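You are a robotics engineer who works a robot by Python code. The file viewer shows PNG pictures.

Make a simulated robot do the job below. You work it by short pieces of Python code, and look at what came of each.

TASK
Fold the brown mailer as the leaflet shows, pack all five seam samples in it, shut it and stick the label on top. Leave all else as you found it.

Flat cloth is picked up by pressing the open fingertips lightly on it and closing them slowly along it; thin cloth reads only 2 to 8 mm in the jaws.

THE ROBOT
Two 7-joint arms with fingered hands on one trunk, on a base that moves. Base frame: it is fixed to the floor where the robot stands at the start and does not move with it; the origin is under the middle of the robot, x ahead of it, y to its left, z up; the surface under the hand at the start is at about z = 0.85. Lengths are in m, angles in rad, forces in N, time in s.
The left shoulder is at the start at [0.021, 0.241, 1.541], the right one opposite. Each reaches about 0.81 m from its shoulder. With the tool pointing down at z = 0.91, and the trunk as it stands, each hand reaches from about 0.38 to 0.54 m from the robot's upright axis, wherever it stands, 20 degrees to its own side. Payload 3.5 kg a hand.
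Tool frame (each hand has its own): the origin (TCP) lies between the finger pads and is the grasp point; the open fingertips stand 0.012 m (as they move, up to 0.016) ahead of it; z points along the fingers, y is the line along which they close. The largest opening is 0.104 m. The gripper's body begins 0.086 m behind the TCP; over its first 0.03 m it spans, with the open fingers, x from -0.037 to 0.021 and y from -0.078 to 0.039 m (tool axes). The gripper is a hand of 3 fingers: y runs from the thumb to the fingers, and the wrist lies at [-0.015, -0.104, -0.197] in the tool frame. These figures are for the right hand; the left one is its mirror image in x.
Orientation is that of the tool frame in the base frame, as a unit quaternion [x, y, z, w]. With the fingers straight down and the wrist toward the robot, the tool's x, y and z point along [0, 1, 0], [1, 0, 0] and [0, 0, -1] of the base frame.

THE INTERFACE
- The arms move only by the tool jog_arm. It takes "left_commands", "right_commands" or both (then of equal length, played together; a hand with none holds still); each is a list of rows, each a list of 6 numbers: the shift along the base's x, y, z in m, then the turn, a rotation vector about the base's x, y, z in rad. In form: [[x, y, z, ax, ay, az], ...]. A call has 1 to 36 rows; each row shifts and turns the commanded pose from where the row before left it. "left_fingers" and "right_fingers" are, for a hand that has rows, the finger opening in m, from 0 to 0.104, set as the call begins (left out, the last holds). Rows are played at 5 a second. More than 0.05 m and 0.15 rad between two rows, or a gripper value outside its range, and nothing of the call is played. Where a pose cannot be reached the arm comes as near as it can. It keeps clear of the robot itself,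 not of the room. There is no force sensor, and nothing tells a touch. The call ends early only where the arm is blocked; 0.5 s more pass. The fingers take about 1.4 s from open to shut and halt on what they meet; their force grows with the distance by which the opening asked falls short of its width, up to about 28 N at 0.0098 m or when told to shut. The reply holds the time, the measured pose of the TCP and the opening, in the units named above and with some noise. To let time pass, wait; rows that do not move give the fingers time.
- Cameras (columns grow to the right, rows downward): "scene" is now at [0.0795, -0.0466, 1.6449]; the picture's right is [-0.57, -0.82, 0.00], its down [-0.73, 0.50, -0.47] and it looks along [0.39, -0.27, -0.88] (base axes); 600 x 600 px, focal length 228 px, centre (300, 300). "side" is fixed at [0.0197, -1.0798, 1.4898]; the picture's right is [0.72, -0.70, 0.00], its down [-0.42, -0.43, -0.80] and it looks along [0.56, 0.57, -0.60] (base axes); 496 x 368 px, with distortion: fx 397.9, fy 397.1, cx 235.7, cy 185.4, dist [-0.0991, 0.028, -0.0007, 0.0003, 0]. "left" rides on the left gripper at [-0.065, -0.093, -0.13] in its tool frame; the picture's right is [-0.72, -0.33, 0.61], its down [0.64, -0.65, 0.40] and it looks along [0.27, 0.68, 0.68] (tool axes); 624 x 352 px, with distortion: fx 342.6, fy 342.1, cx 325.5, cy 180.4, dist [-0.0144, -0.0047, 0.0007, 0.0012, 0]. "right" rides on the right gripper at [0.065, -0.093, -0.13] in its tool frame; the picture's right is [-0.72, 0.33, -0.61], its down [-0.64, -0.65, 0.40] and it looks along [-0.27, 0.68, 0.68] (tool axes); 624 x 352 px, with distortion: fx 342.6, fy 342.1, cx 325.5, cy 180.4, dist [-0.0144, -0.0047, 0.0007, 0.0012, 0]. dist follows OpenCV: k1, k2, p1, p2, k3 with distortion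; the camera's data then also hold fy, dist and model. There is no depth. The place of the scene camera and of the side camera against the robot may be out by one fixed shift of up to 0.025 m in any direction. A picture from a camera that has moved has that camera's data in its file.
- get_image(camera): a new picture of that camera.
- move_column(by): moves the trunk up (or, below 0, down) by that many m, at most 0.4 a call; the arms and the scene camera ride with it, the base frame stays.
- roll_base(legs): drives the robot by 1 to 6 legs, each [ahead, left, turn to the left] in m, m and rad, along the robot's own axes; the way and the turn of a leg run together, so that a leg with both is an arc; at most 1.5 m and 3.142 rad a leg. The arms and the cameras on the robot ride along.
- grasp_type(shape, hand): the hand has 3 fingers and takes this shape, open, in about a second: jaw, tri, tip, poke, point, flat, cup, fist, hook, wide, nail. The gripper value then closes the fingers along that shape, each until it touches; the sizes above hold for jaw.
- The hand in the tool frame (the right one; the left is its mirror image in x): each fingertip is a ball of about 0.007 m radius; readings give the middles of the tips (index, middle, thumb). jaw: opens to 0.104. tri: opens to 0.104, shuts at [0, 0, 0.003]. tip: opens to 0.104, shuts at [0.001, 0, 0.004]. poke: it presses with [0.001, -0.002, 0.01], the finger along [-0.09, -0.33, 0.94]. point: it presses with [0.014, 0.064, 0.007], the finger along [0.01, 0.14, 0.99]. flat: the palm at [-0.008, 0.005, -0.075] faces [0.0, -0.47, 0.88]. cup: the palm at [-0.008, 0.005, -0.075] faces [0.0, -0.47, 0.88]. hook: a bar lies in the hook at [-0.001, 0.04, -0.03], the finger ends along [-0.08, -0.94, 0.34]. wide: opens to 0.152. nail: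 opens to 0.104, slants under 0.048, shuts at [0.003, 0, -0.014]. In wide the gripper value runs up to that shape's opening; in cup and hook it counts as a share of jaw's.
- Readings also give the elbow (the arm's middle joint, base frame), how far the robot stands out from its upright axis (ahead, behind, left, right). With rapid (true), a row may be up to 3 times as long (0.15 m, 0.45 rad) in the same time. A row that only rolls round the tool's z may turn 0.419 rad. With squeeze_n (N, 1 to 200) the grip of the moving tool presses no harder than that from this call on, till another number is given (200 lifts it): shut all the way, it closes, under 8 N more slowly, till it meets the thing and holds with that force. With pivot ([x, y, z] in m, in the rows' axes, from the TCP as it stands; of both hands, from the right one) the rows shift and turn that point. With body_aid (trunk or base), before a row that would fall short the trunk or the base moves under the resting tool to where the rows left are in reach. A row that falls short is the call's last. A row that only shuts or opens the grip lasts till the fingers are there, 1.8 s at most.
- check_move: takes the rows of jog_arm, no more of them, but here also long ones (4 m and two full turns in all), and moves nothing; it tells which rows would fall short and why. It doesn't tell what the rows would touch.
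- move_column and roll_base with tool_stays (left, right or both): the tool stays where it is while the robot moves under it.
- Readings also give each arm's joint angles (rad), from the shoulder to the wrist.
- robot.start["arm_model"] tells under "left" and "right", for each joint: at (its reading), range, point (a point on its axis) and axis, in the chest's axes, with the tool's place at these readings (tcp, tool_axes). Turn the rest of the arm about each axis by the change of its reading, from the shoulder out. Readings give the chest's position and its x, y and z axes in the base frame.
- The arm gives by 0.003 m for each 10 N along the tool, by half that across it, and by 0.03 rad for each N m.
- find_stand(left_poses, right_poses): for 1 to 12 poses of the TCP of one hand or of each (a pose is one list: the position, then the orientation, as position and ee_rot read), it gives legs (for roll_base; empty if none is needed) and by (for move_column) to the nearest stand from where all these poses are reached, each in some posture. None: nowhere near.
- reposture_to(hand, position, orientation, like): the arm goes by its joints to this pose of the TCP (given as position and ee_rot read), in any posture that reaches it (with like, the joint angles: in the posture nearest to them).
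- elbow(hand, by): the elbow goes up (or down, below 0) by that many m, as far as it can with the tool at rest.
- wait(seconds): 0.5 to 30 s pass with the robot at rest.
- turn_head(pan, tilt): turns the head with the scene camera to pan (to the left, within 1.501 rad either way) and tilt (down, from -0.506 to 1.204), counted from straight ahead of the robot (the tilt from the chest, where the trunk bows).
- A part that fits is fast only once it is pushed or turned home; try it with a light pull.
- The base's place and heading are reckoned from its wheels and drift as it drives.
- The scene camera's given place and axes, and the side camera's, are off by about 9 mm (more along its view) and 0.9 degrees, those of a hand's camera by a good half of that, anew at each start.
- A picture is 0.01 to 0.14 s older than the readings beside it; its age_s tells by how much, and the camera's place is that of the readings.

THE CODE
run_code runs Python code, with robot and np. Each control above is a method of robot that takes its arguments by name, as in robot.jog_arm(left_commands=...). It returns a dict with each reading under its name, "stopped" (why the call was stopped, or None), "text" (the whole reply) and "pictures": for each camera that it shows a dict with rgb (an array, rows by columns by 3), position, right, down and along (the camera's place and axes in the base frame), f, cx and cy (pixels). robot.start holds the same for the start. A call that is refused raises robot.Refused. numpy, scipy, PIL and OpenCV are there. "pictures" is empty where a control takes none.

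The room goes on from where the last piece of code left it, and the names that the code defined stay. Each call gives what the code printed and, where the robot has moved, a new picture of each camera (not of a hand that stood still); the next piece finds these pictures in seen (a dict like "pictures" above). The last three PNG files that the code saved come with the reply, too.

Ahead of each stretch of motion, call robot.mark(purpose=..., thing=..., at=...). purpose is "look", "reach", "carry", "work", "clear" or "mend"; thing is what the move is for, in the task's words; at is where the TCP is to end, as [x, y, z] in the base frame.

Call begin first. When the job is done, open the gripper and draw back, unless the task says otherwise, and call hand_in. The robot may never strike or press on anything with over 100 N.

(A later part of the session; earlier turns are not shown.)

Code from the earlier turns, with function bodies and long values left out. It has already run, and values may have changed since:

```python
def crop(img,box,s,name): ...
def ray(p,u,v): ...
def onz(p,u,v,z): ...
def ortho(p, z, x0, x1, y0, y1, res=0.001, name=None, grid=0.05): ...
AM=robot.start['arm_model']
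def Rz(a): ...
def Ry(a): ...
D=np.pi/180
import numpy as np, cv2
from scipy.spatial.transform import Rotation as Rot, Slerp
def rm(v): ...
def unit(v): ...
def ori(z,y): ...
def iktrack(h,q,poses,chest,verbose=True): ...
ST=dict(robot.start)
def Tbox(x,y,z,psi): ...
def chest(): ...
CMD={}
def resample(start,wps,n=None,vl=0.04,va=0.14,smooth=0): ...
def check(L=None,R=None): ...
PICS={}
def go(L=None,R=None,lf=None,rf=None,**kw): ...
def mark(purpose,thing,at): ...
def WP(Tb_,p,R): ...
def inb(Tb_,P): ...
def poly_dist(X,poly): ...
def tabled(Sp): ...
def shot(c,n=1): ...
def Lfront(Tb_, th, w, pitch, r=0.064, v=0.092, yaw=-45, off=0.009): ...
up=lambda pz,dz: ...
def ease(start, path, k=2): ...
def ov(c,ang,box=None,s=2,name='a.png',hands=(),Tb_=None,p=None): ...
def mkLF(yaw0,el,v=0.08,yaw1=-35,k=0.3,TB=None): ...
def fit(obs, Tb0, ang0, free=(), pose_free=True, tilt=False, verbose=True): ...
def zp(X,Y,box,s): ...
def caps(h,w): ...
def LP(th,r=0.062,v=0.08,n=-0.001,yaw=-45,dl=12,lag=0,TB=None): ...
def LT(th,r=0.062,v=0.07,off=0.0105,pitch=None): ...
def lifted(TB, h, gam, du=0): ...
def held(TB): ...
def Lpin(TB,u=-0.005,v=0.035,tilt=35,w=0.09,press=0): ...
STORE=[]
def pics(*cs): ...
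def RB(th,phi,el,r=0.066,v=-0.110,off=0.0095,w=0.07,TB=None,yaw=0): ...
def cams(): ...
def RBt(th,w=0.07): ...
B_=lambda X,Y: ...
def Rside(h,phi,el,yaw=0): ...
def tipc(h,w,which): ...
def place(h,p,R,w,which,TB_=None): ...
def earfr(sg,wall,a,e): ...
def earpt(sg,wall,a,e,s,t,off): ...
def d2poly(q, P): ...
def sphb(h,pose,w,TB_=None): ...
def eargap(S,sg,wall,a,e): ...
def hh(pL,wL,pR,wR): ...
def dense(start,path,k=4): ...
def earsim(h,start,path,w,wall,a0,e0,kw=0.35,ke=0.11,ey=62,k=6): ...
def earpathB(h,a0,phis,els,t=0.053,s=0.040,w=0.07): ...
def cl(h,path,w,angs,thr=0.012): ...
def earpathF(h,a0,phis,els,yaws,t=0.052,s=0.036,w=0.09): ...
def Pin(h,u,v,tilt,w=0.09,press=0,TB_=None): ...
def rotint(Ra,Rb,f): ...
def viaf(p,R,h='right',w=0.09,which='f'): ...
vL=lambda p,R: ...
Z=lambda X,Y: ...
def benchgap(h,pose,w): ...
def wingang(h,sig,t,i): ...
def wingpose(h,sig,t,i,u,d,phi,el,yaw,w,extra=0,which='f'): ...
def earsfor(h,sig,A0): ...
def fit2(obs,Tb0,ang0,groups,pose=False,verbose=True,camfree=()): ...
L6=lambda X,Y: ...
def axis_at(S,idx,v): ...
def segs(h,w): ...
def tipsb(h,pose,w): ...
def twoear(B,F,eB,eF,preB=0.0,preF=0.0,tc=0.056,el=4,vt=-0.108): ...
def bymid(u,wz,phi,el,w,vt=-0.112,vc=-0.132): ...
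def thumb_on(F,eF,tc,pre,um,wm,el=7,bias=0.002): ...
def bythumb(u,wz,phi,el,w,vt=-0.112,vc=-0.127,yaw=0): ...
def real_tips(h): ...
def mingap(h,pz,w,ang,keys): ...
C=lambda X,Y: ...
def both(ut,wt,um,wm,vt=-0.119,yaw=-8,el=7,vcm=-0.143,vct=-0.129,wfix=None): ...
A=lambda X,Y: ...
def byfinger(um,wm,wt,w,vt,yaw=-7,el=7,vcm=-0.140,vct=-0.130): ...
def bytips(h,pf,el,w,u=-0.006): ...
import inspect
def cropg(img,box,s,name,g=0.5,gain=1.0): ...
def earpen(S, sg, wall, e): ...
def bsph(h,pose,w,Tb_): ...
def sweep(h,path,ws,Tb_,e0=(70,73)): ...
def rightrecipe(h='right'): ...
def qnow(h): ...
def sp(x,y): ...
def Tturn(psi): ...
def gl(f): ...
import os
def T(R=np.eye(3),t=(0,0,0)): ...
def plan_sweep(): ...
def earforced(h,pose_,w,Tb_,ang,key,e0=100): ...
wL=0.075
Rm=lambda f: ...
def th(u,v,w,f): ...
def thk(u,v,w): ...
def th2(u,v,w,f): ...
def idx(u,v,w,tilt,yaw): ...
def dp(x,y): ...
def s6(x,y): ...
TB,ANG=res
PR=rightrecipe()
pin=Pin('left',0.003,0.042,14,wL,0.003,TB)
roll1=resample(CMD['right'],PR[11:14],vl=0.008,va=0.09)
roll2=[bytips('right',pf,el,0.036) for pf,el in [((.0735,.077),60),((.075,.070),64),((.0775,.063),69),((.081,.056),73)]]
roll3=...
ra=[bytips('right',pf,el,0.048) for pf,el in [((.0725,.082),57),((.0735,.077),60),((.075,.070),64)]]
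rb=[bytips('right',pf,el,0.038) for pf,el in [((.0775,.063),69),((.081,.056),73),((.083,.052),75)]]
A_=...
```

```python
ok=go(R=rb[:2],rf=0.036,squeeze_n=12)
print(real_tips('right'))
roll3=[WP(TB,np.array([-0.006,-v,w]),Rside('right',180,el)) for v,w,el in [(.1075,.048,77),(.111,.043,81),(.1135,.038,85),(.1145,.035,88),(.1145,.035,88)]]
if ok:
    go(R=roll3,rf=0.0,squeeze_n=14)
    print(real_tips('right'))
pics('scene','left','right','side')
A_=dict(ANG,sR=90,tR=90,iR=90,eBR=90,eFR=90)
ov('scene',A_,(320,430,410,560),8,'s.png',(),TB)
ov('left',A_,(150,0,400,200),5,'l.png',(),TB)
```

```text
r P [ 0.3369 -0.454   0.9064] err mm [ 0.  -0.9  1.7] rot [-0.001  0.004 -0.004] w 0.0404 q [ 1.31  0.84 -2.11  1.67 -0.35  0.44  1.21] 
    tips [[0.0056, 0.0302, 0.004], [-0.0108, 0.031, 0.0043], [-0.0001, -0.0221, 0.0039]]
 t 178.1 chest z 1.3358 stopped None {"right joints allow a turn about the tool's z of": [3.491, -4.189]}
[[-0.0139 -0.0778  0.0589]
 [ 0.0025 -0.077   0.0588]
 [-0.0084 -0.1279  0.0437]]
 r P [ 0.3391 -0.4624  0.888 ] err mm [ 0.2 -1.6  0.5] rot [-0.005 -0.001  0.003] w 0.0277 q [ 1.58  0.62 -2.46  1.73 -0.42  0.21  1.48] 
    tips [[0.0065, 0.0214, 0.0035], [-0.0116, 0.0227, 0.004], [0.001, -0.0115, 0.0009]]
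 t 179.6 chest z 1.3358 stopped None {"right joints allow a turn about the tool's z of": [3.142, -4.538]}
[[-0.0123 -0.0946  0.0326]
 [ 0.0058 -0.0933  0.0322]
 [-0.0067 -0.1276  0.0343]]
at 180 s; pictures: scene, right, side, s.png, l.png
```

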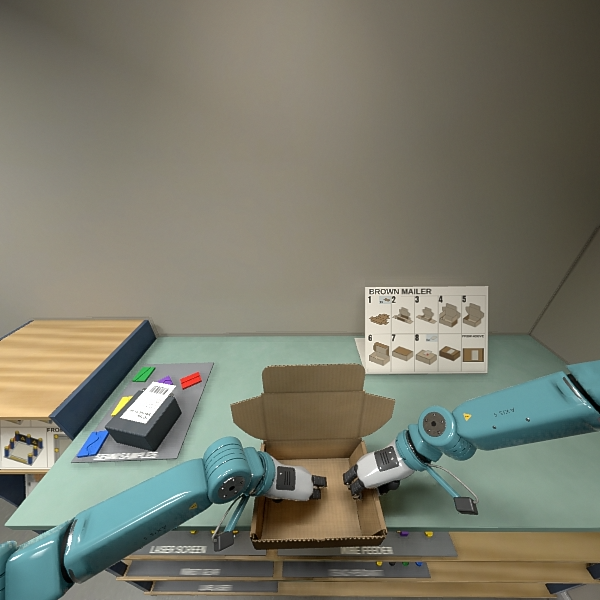

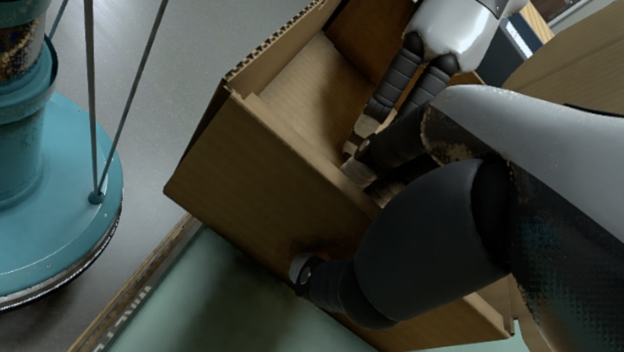

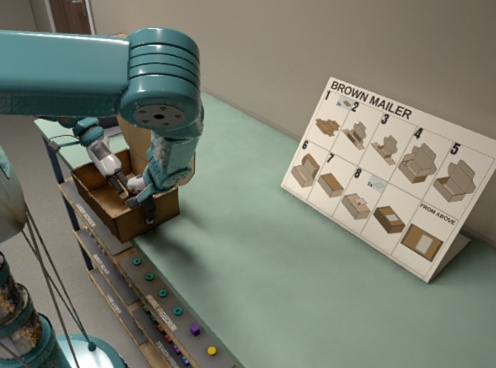

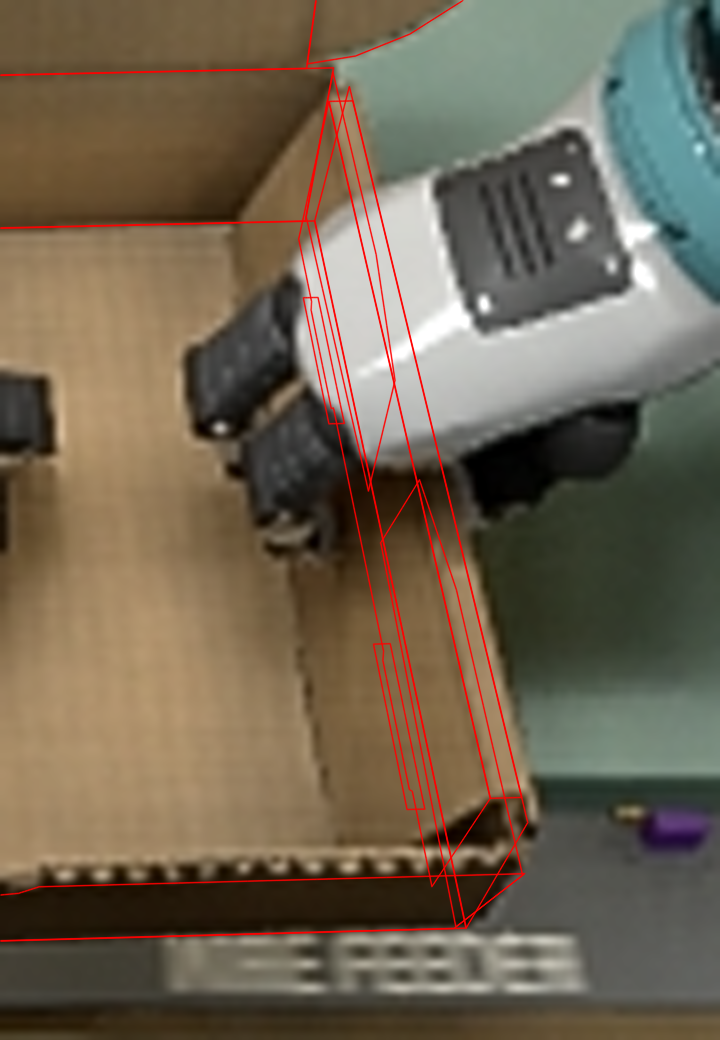

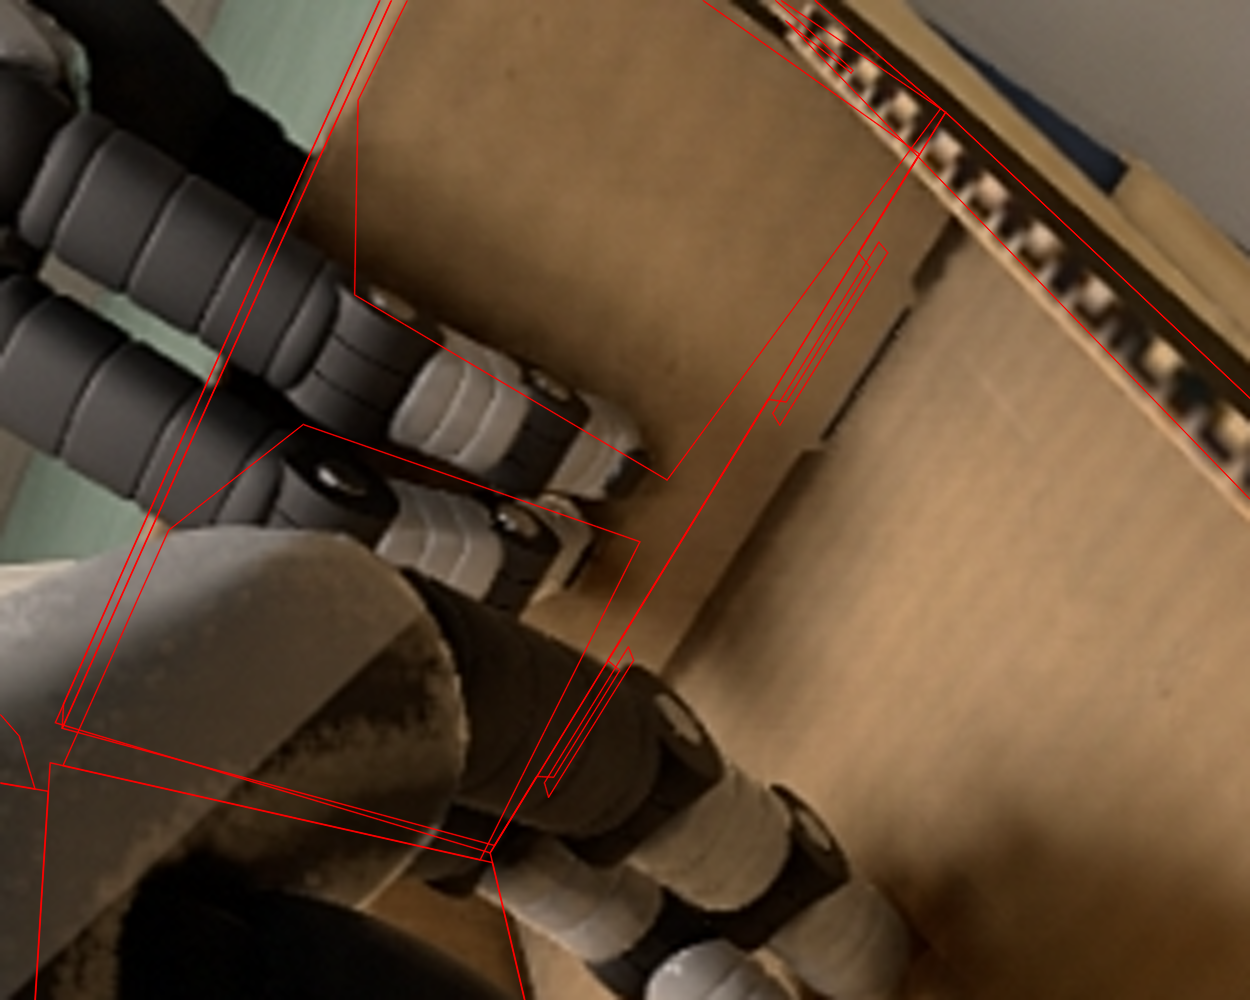

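```python
path=[WP(TB,np.array([-0.006,-v,w]),Rside('right',180,el)) for v,w,el in [(0.115,0.0355,84),(0.1155,0.036,80),(0.116,0.0365,76),(0.1158,0.037,72),(0.1155,0.0375,69),(0.1152,0.0375,66),(0.1152,0.0375,66),(0.1152,0.0375,66)]]
if check(R=path):
    go(R=path,rf=0.0,squeeze_n=28)
    print([l for l in ST['text'].split('\n') if not l.startswith(('left_','right_','chest','head ','trunk','robot','stands'))])
    print(real_tips('right'))
    pics('scene','left','right','side')
    ov('scene',A_,(320,430,410,560),8,'s.png',(),TB)
    ov('left',A_,(150,0,400,200),5,'l.png',(),TB)
```

```text
check(8 rows/1): every row is in reach
 r P [ 0.339  -0.4658  0.8875] err mm [ 0.1 -4.3 -2.5] rot [-0.012 -0.002 -0.001] w 0.0128 q [ 1.11  0.86 -1.93  1.52 -0.26  0.61  1.02] 
    tips [[0.0068, 0.0124, 0.0033], [-0.0111, 0.0149, 0.0029], [0.0007, -0.006, 0.0011]]
 t 181.7 chest z 1.3358 stopped None {"right joints allow a turn about the tool's z of": [3.665, -4.014]}
['clock: 181.7', "right joints allow a turn about the tool's z of: [3.665, -4.014]"]
[[-0.0124 -0.1068  0.0369]
 [ 0.0055 -0.1047  0.0383]
 [-0.0063 -0.1246  0.0316]]
at 182 s; pictures: scene, right, side, s.png, l.png
```

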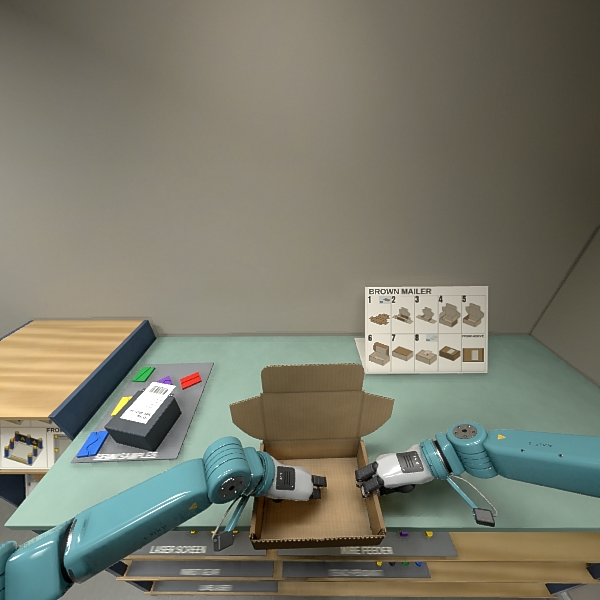

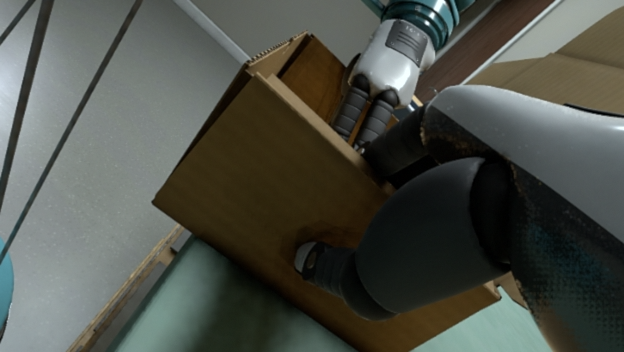

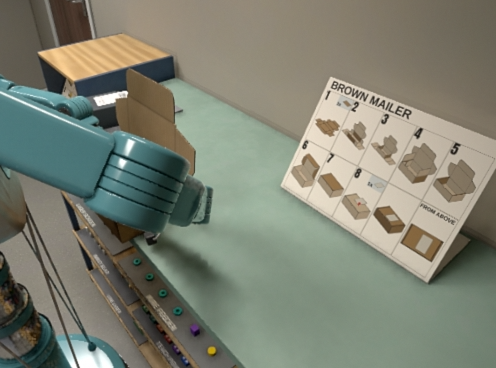

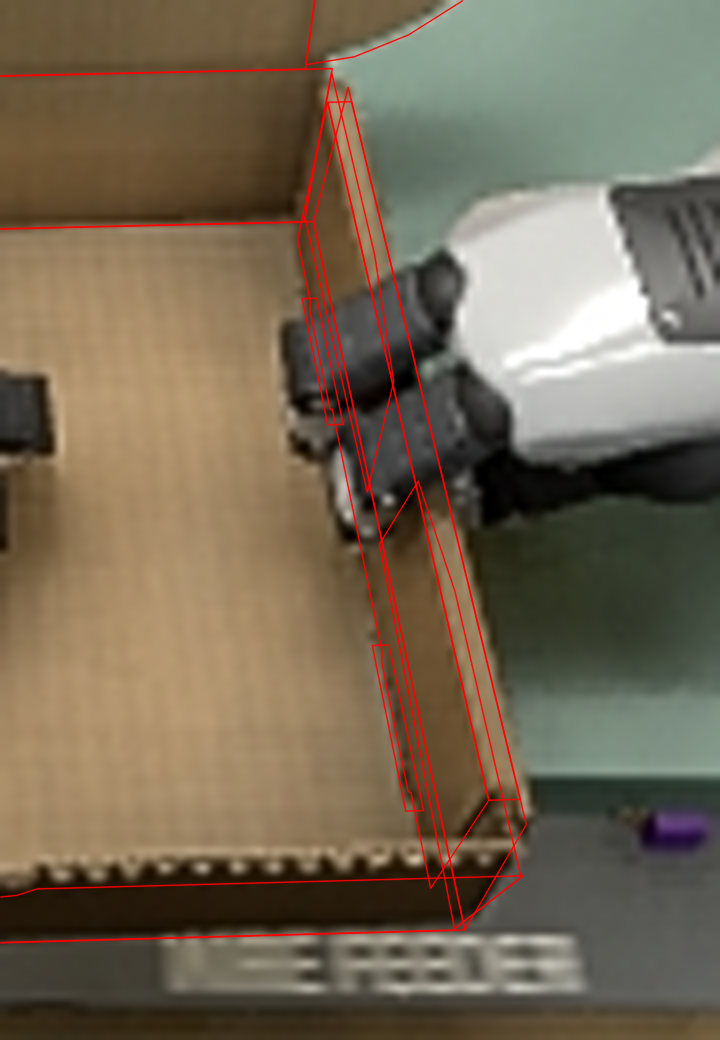

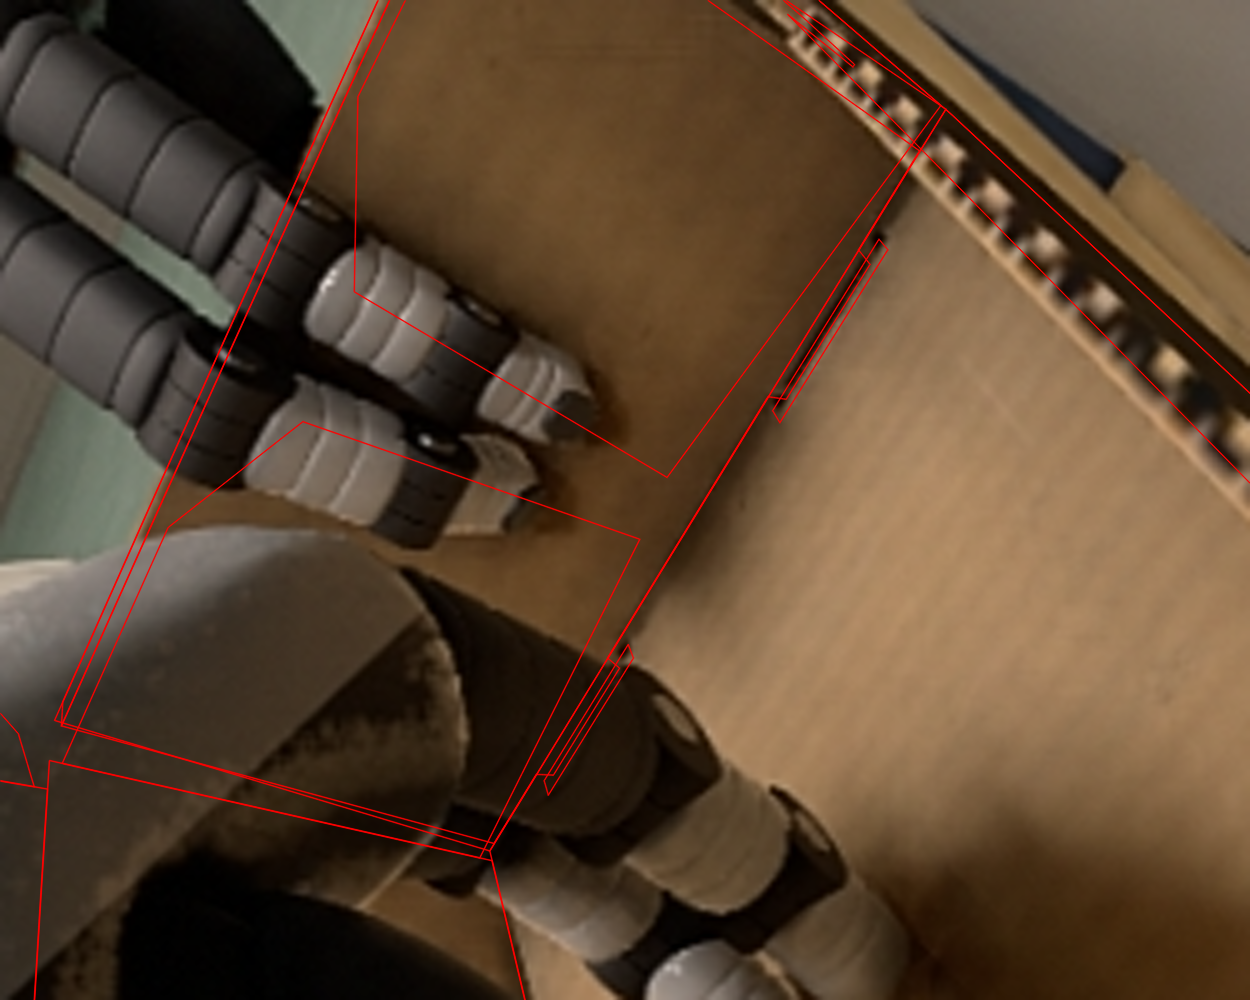

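```python
path=[WP(TB,np.array([-0.006,-v,w]),Rside('right',180,el)) for v,w,el in [(0.1165,0.036,72),(0.117,0.0345,78),(0.117,0.033,83),(0.117,0.033,83)]]
if check(R=path):
    go(R=path)
    print([l for l in ST['text'].split('\n') if not l.startswith(('left_','right_','chest','head ','trunk','robot','stands'))])
    print(real_tips('right'))
    pics('scene','left','right','side')
    ov('scene',A_,(320,430,410,560),8,'s.png',(),TB)
    crop(PICS['left']['rgb'],(230,0,380,150),7,'l.png')
    crop(PICS['right']['rgb'],(150,20,400,220),5,'r.png')
```

```text
check(4 rows/1): every row is in reach
 r P [ 0.3396 -0.4651  0.8876] err mm [ 0.9 -1.8  2.1] rot [ 0.002 -0.004 -0.004] w 0.0125 q [ 1.46  0.74 -2.31  1.69 -0.45  0.3   1.39] 
    tips [[0.0076, 0.0126, 0.0029], [-0.0106, 0.0131, 0.0017], [0.0007, -0.006, 0.0011]]
 t 183.0 chest z 1.3359 stopped None {"right joints allow a turn about the tool's z of": [3.316, -4.363]}
['clock: 183.0', "right joints allow a turn about the tool's z of: [3.316, -4.363]"]
[[-0.0126 -0.1059  0.0338]
 [ 0.0056 -0.1056  0.0351]
 [-0.0057 -0.1246  0.0333]]
at 183 s; pictures: scene, right, side, s.png, l.png, r.png
```

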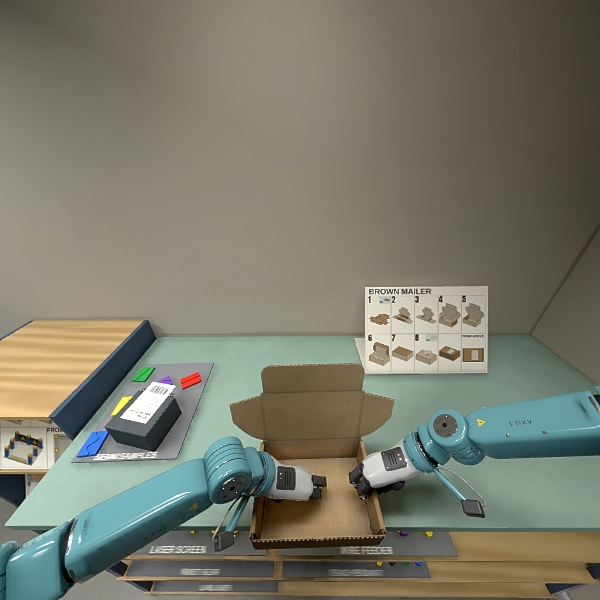

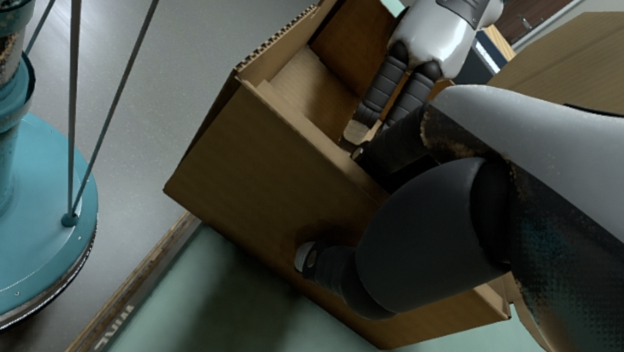

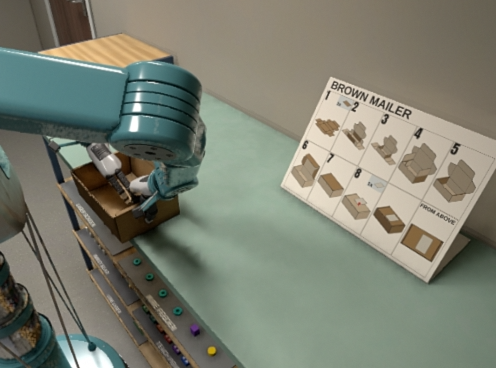

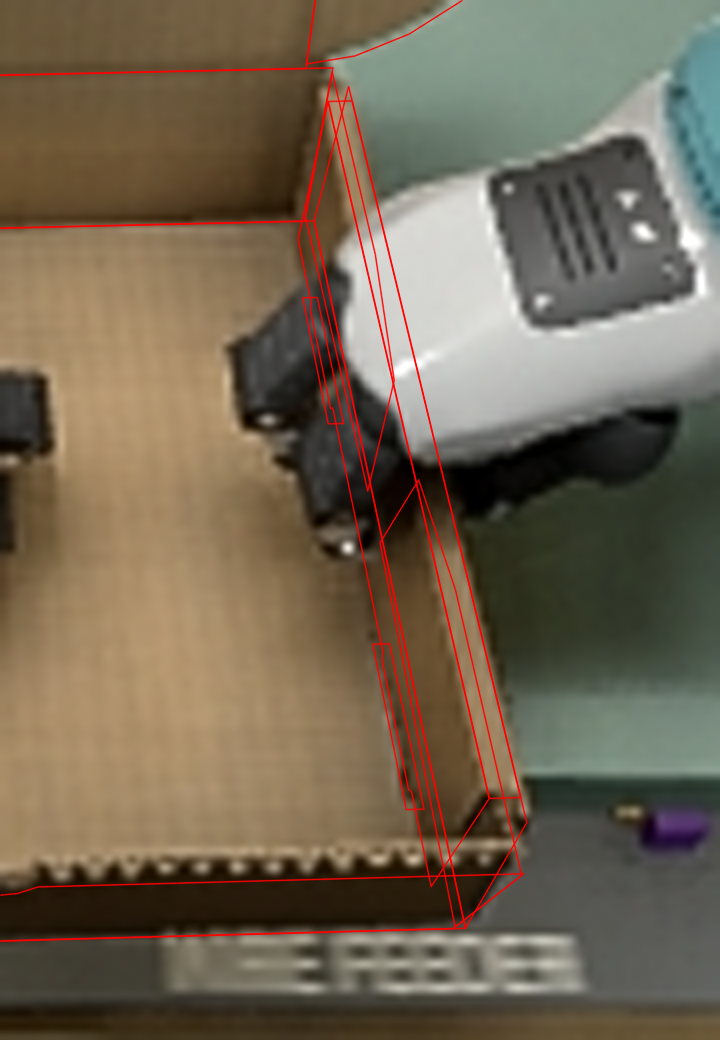

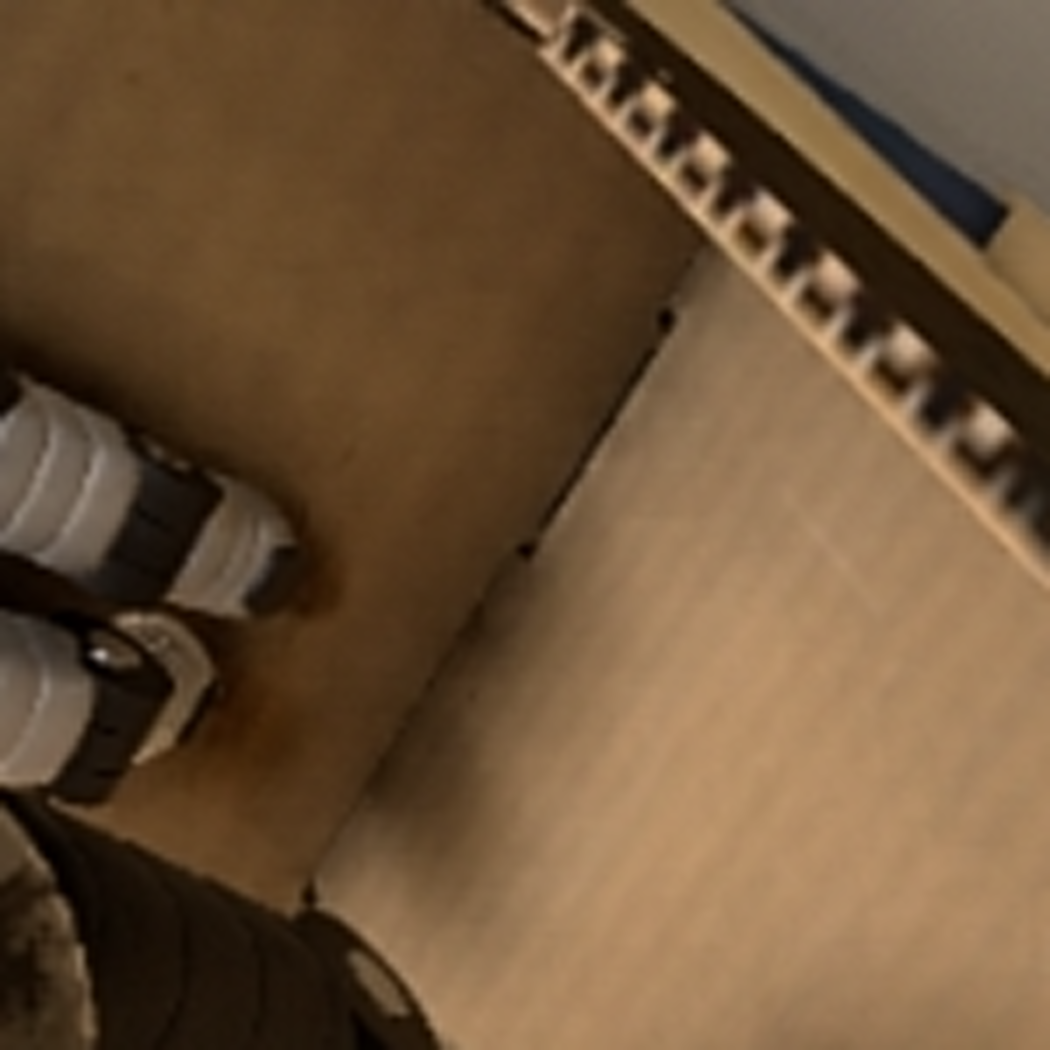

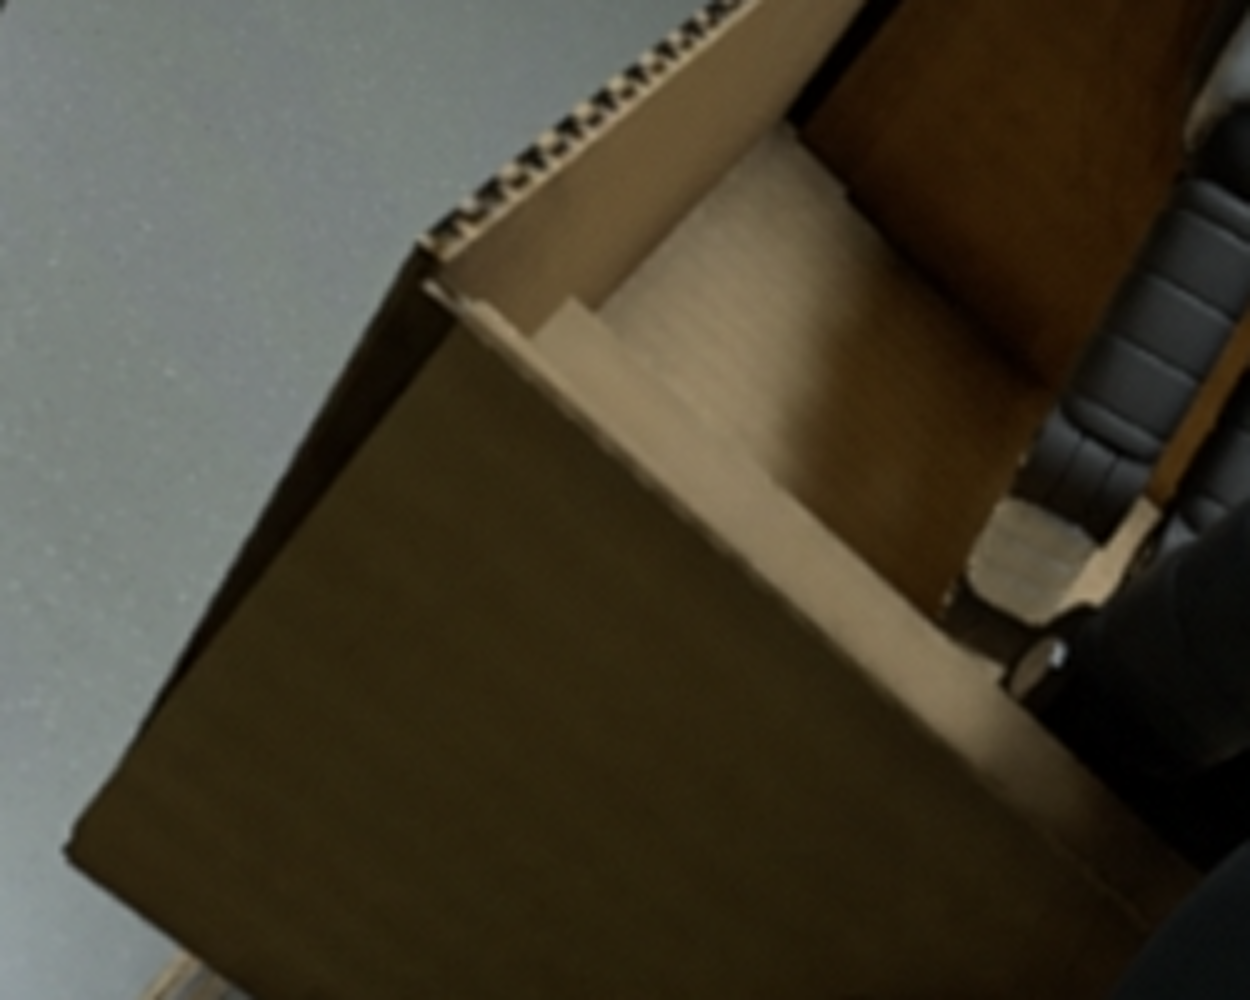

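```python
acc=[]
for k in range(10):
    pics('scene'); acc.append(PICS['scene']['rgb'].astype(float))
im=np.mean(acc,0).astype(np.uint8)
crop(im,(60,345,230,475),7,'s.png')
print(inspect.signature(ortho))
print(len(STORE), [type(s) for s in STORE[:2]], os.listdir('pics')[:10], len(os.listdir('pics')))
```

```text
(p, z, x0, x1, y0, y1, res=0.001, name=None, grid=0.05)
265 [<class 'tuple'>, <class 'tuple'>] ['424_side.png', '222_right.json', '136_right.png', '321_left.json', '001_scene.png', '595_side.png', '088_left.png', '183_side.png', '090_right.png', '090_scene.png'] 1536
at 183 s; pictures: s.png
```

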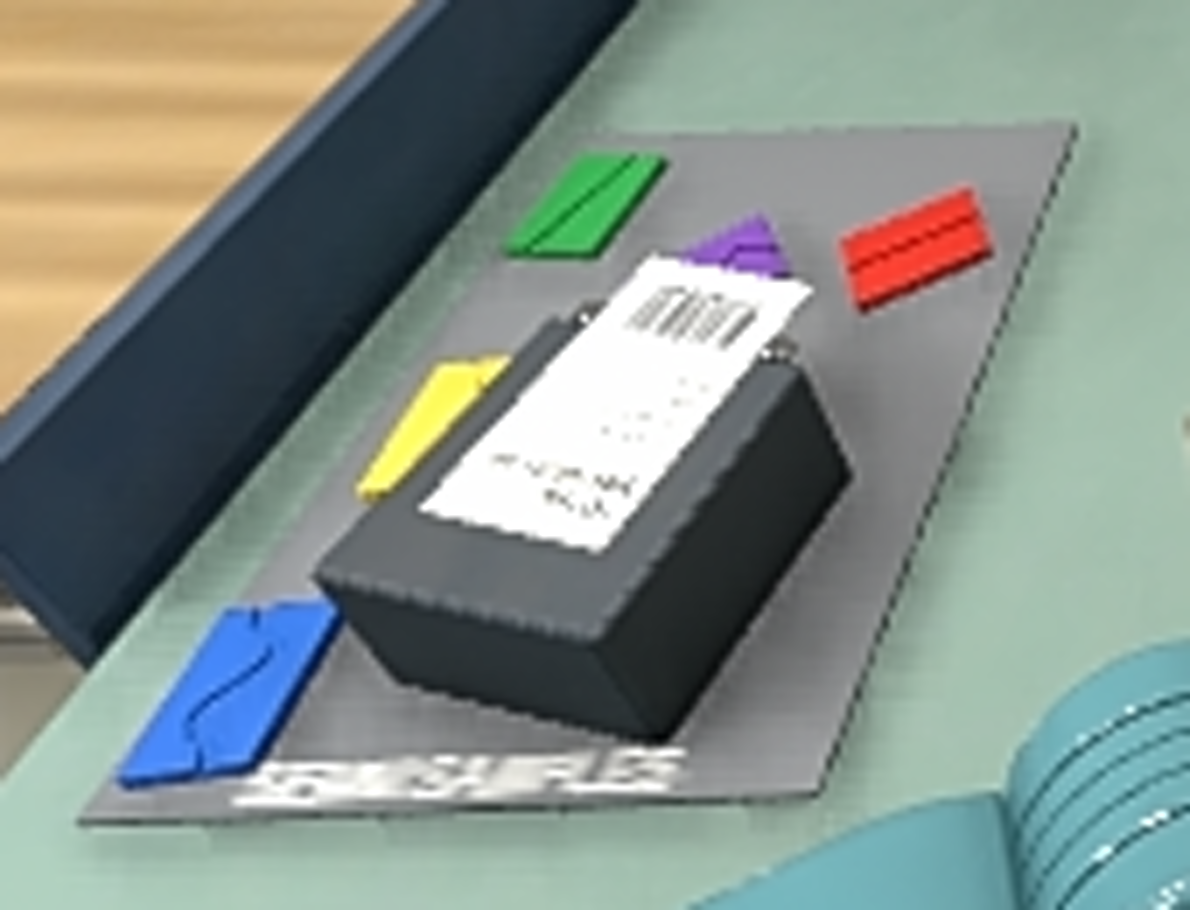

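```python
sc,lc,rc,sd=cams()
def q7(x,y,z): 
    px=zp(x,y,(60,345),7); return onz(sc,px[0],px[1],z)
print(sc['position'])
zm=0.853
b1=q7(667,742,zm); b2=q7(853,477,zm); b3=q7(402,683,zm)
print('disp base',b1,b2,b3)
for z in (0.915,0.925,0.93,0.935): print(z,q7(600,640,z),q7(795,362,z),q7(313,576,z))
for n,P in dict(mat=[(80,820),(820,793),(1077,125)],red=[(838,240),(972,187),(994,252),(862,305)],green=[(505,252),(578,153),(668,154),(595,254)],blue=[(118,778),(222,607),(338,600),(255,768)],yellow=[(357,492),(438,363),(510,354)],purple=[(760,214),(792,272),(680,256)]).items():
    X=np.array([q7(*p,0.853 if n=='mat' else 0.859) for p in P]); print(n,np.round(X[:,:2],3).tolist(),np.round(np.linalg.norm(np.diff(X,axis=0),axis=1),3),np.round(np.degrees(np.arctan2(*np.diff(X,axis=0)[:,[1,0]].T))))
X=np.array([q7(*p,0.93) for p in [(418,512),(597,551),(815,287),(650,252)]]); print('label',np.round(X,3).tolist(),np.linalg.norm(np.diff(X,axis=0),axis=1))
print('shelf',q7(88,668,0.85),q7(635,5,0.85))
```

```text
[ 0.14944418 -0.30505409  1.49199913]
disp base [0.48058157 0.05027168 0.853     ] [0.58239889 0.01916553 0.853     ] [0.51070478 0.16111066 0.853     ]
0.915 [0.48496085 0.05472486 0.915     ] [0.59432288 0.02978332 0.915     ] [0.51747433 0.1708266  0.915     ]
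0.925 [0.47914599 0.04848952 0.925     ] [0.58661267 0.02398024 0.925     ] [0.51109598 0.16257908 0.925     ]
0.93 [0.47623856 0.04537184 0.93      ] [0.58275756 0.0210787  0.93      ] [0.50790681 0.15845533 0.93      ]
0.935 [0.47333114 0.04225417 0.935     ] [0.57890245 0.01817716 0.935     ] [0.50471763 0.15433157 0.935     ]
mat [[0.471, 0.248], [0.458, -0.013], [0.778, -0.028]] [0.261 0.32 ] [-93.  -3.]
red [[0.706, 0.068], [0.734, 0.012], [0.692, -0.01], [0.666, 0.043]] [0.062 0.048 0.059] [ -63. -152.  116.]
green [[0.712, 0.227], [0.774, 0.223], [0.77, 0.176], [0.707, 0.182]] [0.062 0.047 0.063] [ -3. -96. 174.]
blue [[0.482, 0.24], [0.543, 0.245], [0.542, 0.201], [0.481, 0.192]] [0.062 0.044 0.062] [   5.  -91. -172.]
yellow [[0.589, 0.222], [0.651, 0.223], [0.653, 0.193]] [0.062 0.03 ] [  2. -86.]
purple [[0.725, 0.112], [0.688, 0.083], [0.702, 0.141]] [0.048 0.06 ] [-142.   76.]
label [[0.53, 0.135, 0.93], [0.509, 0.062, 0.93], [0.619, 0.027, 0.93], [0.644, 0.105, 0.93]] [0.07613465 0.11574228 0.08162103]
shelf [0.52842874 0.28839146 0.85      ] [0.89835427 0.25463712 0.85      ]
at 183 s; pictures: none, as the robot has not moved
```

```python
def Rdown(dirdeg,tilt=0):
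    y=np.array([np.cos(dirdeg*D),np.sin(dirdeg*D),0]); R=ori([0,0,-1],y)
    return rm(y*tilt*D)@R
def P7(p): return [float(x) for x in np.r_[p[0],Rot.from_matrix(p[1]).as_quat()]]
SAM=dict(blue=((0.512,0.2195),3),yellow=((0.620,0.199),2),green=((0.741,0.202),-4),purple=((0.687,0.122),-52),red=((0.6995,0.028),27))
TBp=Tbox(0.425,-0.275,0.8525,-14*D)
Ls=[(np.r_[c,0.865],Rdown(d)) for c,d in SAM.values()]
Ls+=[WP(TBp,np.array([0,0.0,0.02]),Rdown(-50)),WP(TBp,np.array([0.06,0.15,0.15]),Rside('left',90,30))]
Rs=[WP(TBp,np.array([0.06,-0.15,0.15]),Rside('right',90,30)),WP(TBp,np.array([0.08,0,0.25]),Rdown(40))]
r=robot.find_stand(left_poses=[P7(p) for p in Ls],right_poses=[P7(p) for p in Rs]); print(r['text'])
r=robot.find_stand(left_poses=[P7(p) for p in Ls]); print(r['text'])
# shelf unit height
def q1(x,y,z): return onz(sc,x,y,z)
crop(im,(0,300,200,520),5,'s.png')
```

```text
legs: [[0.075, 0.225, 0.0]]
by: -0.2
legs: [[0.075, 0.225, 0.0]]
by: -0.2
at 183 s; pictures: scene, side, s.png
```

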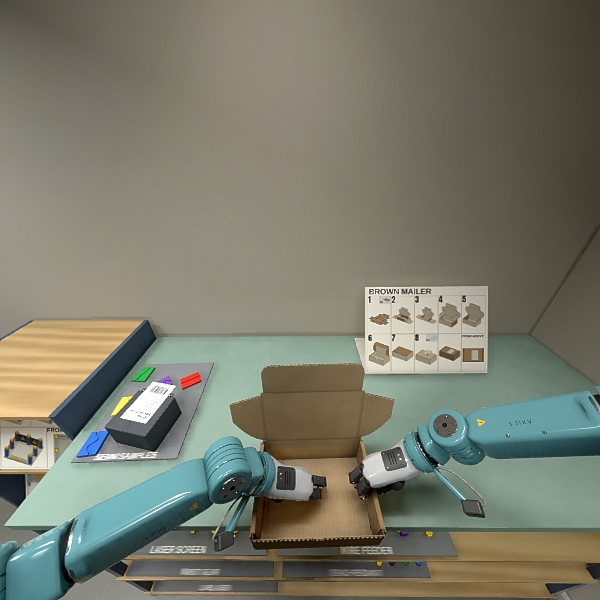

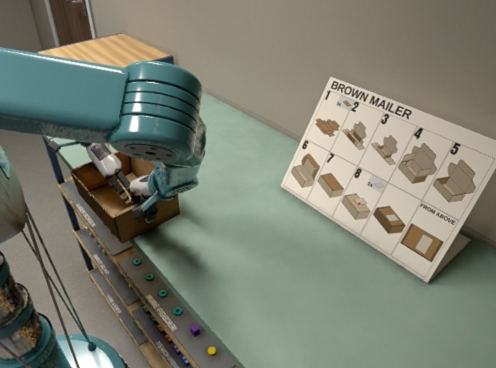

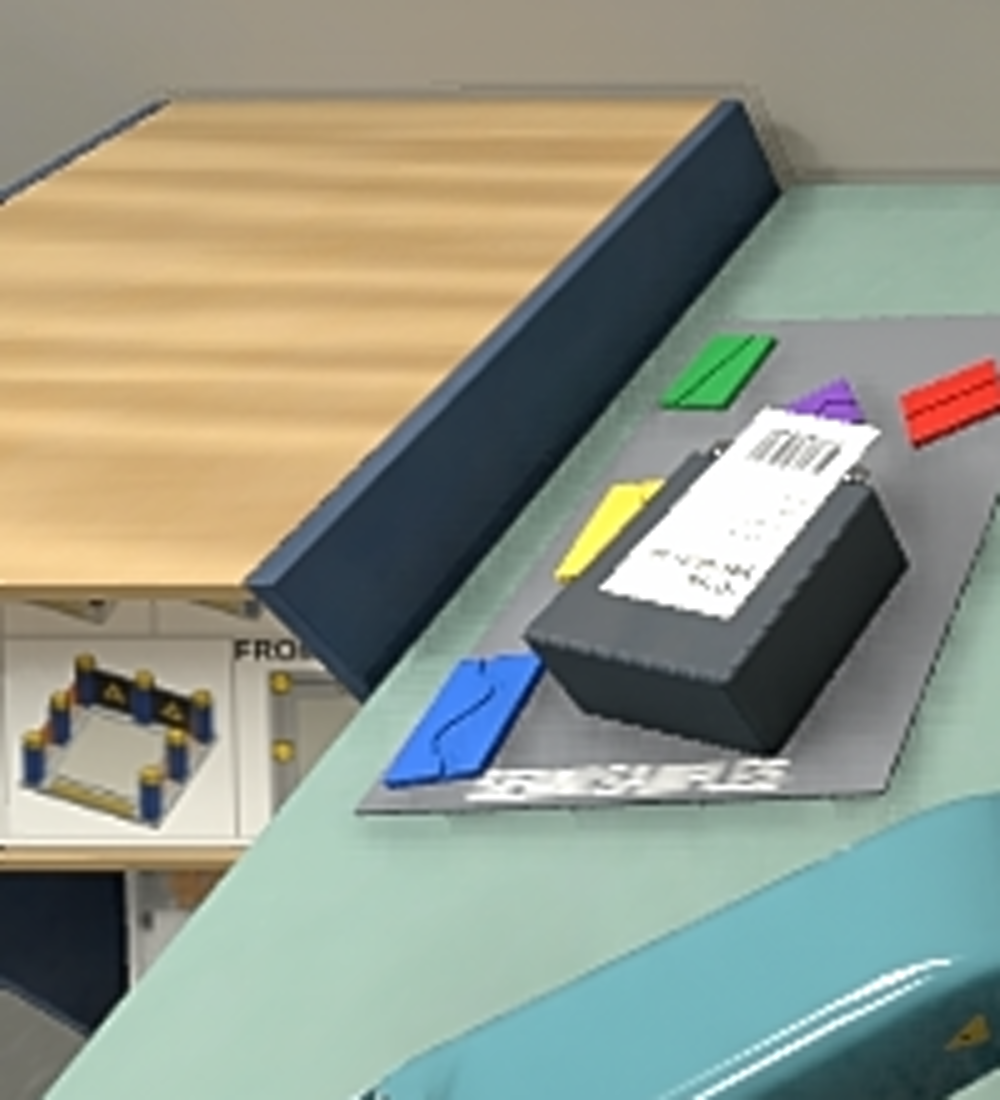

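```python
def tri(obs):
    A=np.zeros((3,3));b=np.zeros(3)
    for p,px in obs:
        d=unit(ray(p,px[0],px[1])); M=np.eye(3)-np.outer(d,d); A+=M; b+=M@p['position']
    X=np.linalg.solve(A,b); return X,[np.linalg.norm(np.cross(unit(ray(p,px[0],px[1])),X-p['position'])) for p,px in obs]
print(tri([(sc,zp(740,100,(0,300),5)),(sd,(174,57))]))
for z in (0.9,0.93,0.96): print(z,onz(sc,*zp(268,588,(0,300),5),z),onz(sc,*zp(740,100,(0,300),5),z))
def chestat(x,y,h,z,pitch=-2.7):
    R=Rz(h)@Ry(pitch*D); return (np.array([x,y,0])+Rz(h)@np.array([0.017,0,0])+[0,0,z],R)
print(chest(),chestat(-0.0068,-0.2992,-0.073,1.336))
print(AM['left']['point'][0], robot.start['chest position'], robot.start['chest axes'])
```

```text
(array([0.9737936 , 0.27498803, 0.92524627]), [np.float64(0.0007646949336856313), np.float64(0.0007646949336855622)])
0.9 [0.56677481 0.33992292 0.9       ] [1.01191426 0.301376   0.9       ]
0.93 [0.54562627 0.30723823 0.93      ] [0.96820794 0.2706447  0.93      ]
0.96 [0.52447772 0.27455353 0.96      ] [0.92450162 0.2399134  0.96      ]
(array([ 0.0093, -0.2994,  1.3359]), array([[ 0.9965,  0.07  ,  0.0466],
       [-0.0699,  0.9975, -0.0033],
       [-0.0467,  0.0001,  0.9989]])) (array([ 0.01015472, -0.3004399 ,  1.336     ]), array([[ 0.99622951,  0.07293518, -0.04698099],
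       [-0.07285421,  0.99733668,  0.00343572],
       [ 0.04710645,  0.        ,  0.99888987]]))
[0.02, 0.1735, 0.0] [0.0015, 0.0011, 1.5407] [[1.0, 0.0, -0.003], [0.0, 1.0, 0.0], [0.003, 0.0, 1.0]]
at 183 s; pictures: none, as the robot has not moved
```

```python
qL=qnow('left'); qR=qnow('right')
for st in [(0.05,-0.115,-0.27,1.17),(0.05,-0.115,-0.27,1.22)]:
    ch=chestat(*st,pitch=-3); print(st)
    seq=[]
    hub=(np.array([0.42,-0.05,1.0]),Rdown(-30))
    for n,(c,d) in SAM.items():
        seq+=[(np.r_[c,0.865],Rdown(d))]
    q_=iktrack('left',qL,[hub],ch,False)[-1]
    for p in seq: iktrack('left',q_,[p],ch)
    iktrack('left',q_,[WP(TBp,np.array([0,0.0,0.02]),Rdown(-40)),WP(TBp,np.array([0.0,0.2,0.15]),Rside('left',90,30)),WP(TBp,np.array([0.07,0.16,0.15]),Rside('left',90,30)),WP(TBp,np.array([-0.02,0.12,0.10]),Rside('left',90,30))],ch)
    iktrack('right',qR,[WP(TBp,np.array([0.0,-0.2,0.15]),Rside('right',90,30)),WP(TBp,np.array([0.07,-0.16,0.15]),Rside('right',90,30)),WP(TBp,np.array([-0.02,-0.12,0.10]),Rside('right',90,30)),WP(TBp,np.array([0.08,0,0.25]),Rdown(30))],ch)
```

```text
(0.05, -0.115, -0.27, 1.17)
l [ 0.02  0.15  0.68  2.24 -2.86  1.76  2.94] err 0.022 0.09 elb [ 0.05  0.3  -0.29] wr [ 0.23  0.43 -0.12]
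l [ 0.26  0.29  0.45  1.85 -2.86  1.62  3.  ] err 0.012 0.08 elb [ 0.12  0.34 -0.27] wr [ 0.34  0.44 -0.13]
l [ 0.63  0.48  0.17  1.18 -2.78  1.32  3.  ] err 0.000 0.00 elb [ 0.2   0.38 -0.2 ] wr [ 0.45  0.48 -0.13]
l [ 0.62  0.71 -0.21  1.22 -2.01  1.35  2.44] err 0.000 0.00 elb [ 0.18  0.43 -0.17] wr [ 0.45  0.47 -0.13]
l [ 0.42 -0.16  0.16  1.87 -2.86  1.49  3.  ] err 0.176 1.01 elb [ 0.17  0.2  -0.26] wr [ 0.4   0.25 -0.11]
l [ 0.28 -0.18 -0.63  1.95 -2.86  1.66  3.  ] err 0.042 0.28 elb [ 0.12  0.17 -0.28] wr [ 0.31  0.03 -0.12]
l [ 0.54 -0.4   0.79  2.38 -2.68  2.01  3.  ] err 0.100 0.47 elb [ 0.18  0.14 -0.24] wr [ 0.26  0.35 -0.07]
l [ 0.61 -0.4   0.73  2.13 -2.85  2.01  3.  ] err 0.100 0.39 elb [ 0.2   0.14 -0.22] wr [ 0.33  0.34 -0.07]
l [ 0.11 -0.4   0.44  2.39 -2.65  1.92  3.  ] err 0.102 0.43 elb [ 0.08  0.13 -0.28] wr [ 0.25  0.29 -0.13]
r [ 0.98  1.58 -1.33  2.07 -0.6   0.38  3.  ] err 0.006 0.14 elb [ 0.04 -0.54 -0.01] wr [ 0.29 -0.44 -0.1 ]
r [ 1.8   1.27 -2.19  1.91 -0.31  0.25  2.98] err 0.010 0.26 elb [ 0.13 -0.52  0.01] wr [ 0.36 -0.39 -0.1 ]
r [ 1.53  1.42 -2.1   2.24  0.04 -0.01  2.43] err 0.000 0.00 elb [ 0.09 -0.53 -0.02] wr [ 0.26 -0.36 -0.15]
r [ 2.06  0.53 -1.83  1.8   1.59 -1.01  0.79] err 0.010 0.02 elb [ 0.27 -0.37  0.12] wr [ 0.39 -0.12  0.11]
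(0.05, -0.115, -0.27, 1.22)
l [-0.07  0.09  0.67  2.15 -2.86  1.57  2.91] err 0.008 0.03 elb [ 0.02  0.29 -0.3 ] wr [ 0.23  0.43 -0.17]
l [ 0.18  0.26  0.44  1.77 -2.86  1.45  3.  ] err 0.013 0.07 elb [ 0.1   0.33 -0.28] wr [ 0.34  0.44 -0.18]
l [ 0.59  0.46  0.17  1.08 -2.77  1.17  2.97] err 0.000 0.00 elb [ 0.19  0.38 -0.21] wr [ 0.45  0.48 -0.18]
l [ 0.58  0.67 -0.22  1.13 -2.02  1.25  2.35] err 0.000 0.00 elb [ 0.17  0.42 -0.19] wr [ 0.45  0.47 -0.18]
l [ 0.38 -0.26  0.27  1.82 -2.86  1.34  3.  ] err 0.191 0.97 elb [ 0.15  0.17 -0.26] wr [ 0.39  0.25 -0.15]
l [ 0.21 -0.14 -0.64  1.87 -2.86  1.5   3.  ] err 0.046 0.27 elb [ 0.1   0.18 -0.29] wr [ 0.3   0.03 -0.16]
l [ 0.35 -0.4   0.78  2.28 -2.57  2.01  3.  ] err 0.063 0.28 elb [ 0.14  0.14 -0.26] wr [ 0.26  0.35 -0.13]
l [ 0.44 -0.4   0.68  2.05 -2.72  1.89  3.  ] err 0.075 0.25 elb [ 0.16  0.14 -0.25] wr [ 0.33  0.33 -0.13]
l [-0.07 -0.4   0.39  2.27 -2.53  1.69  3.  ] err 0.075 0.31 elb [ 0.03  0.13 -0.28] wr [ 0.25  0.27 -0.19]
r [ 0.89  1.52 -1.39  2.01 -0.37  0.32  2.81] err 0.000 0.00 elb [ 0.06 -0.54 -0.02] wr [ 0.29 -0.44 -0.15]
r [ 1.38  1.26 -1.86  1.84 -0.31  0.24  2.86] err 0.000 0.00 elb [ 0.13 -0.52 -0.03] wr [ 0.35 -0.39 -0.15]
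r [ 0.79  1.36 -1.46  2.13  0.01  0.01  2.32] err 0.000 0.00 elb [ 0.09 -0.53 -0.06] wr [ 0.26 -0.36 -0.2 ]
r [ 1.9   0.56 -1.78  1.86  1.4  -1.02  0.87] err 0.000 0.00 elb [ 0.28 -0.38  0.08] wr [ 0.39 -0.12  0.06]
at 183 s; pictures: none, as the robot has not moved
```

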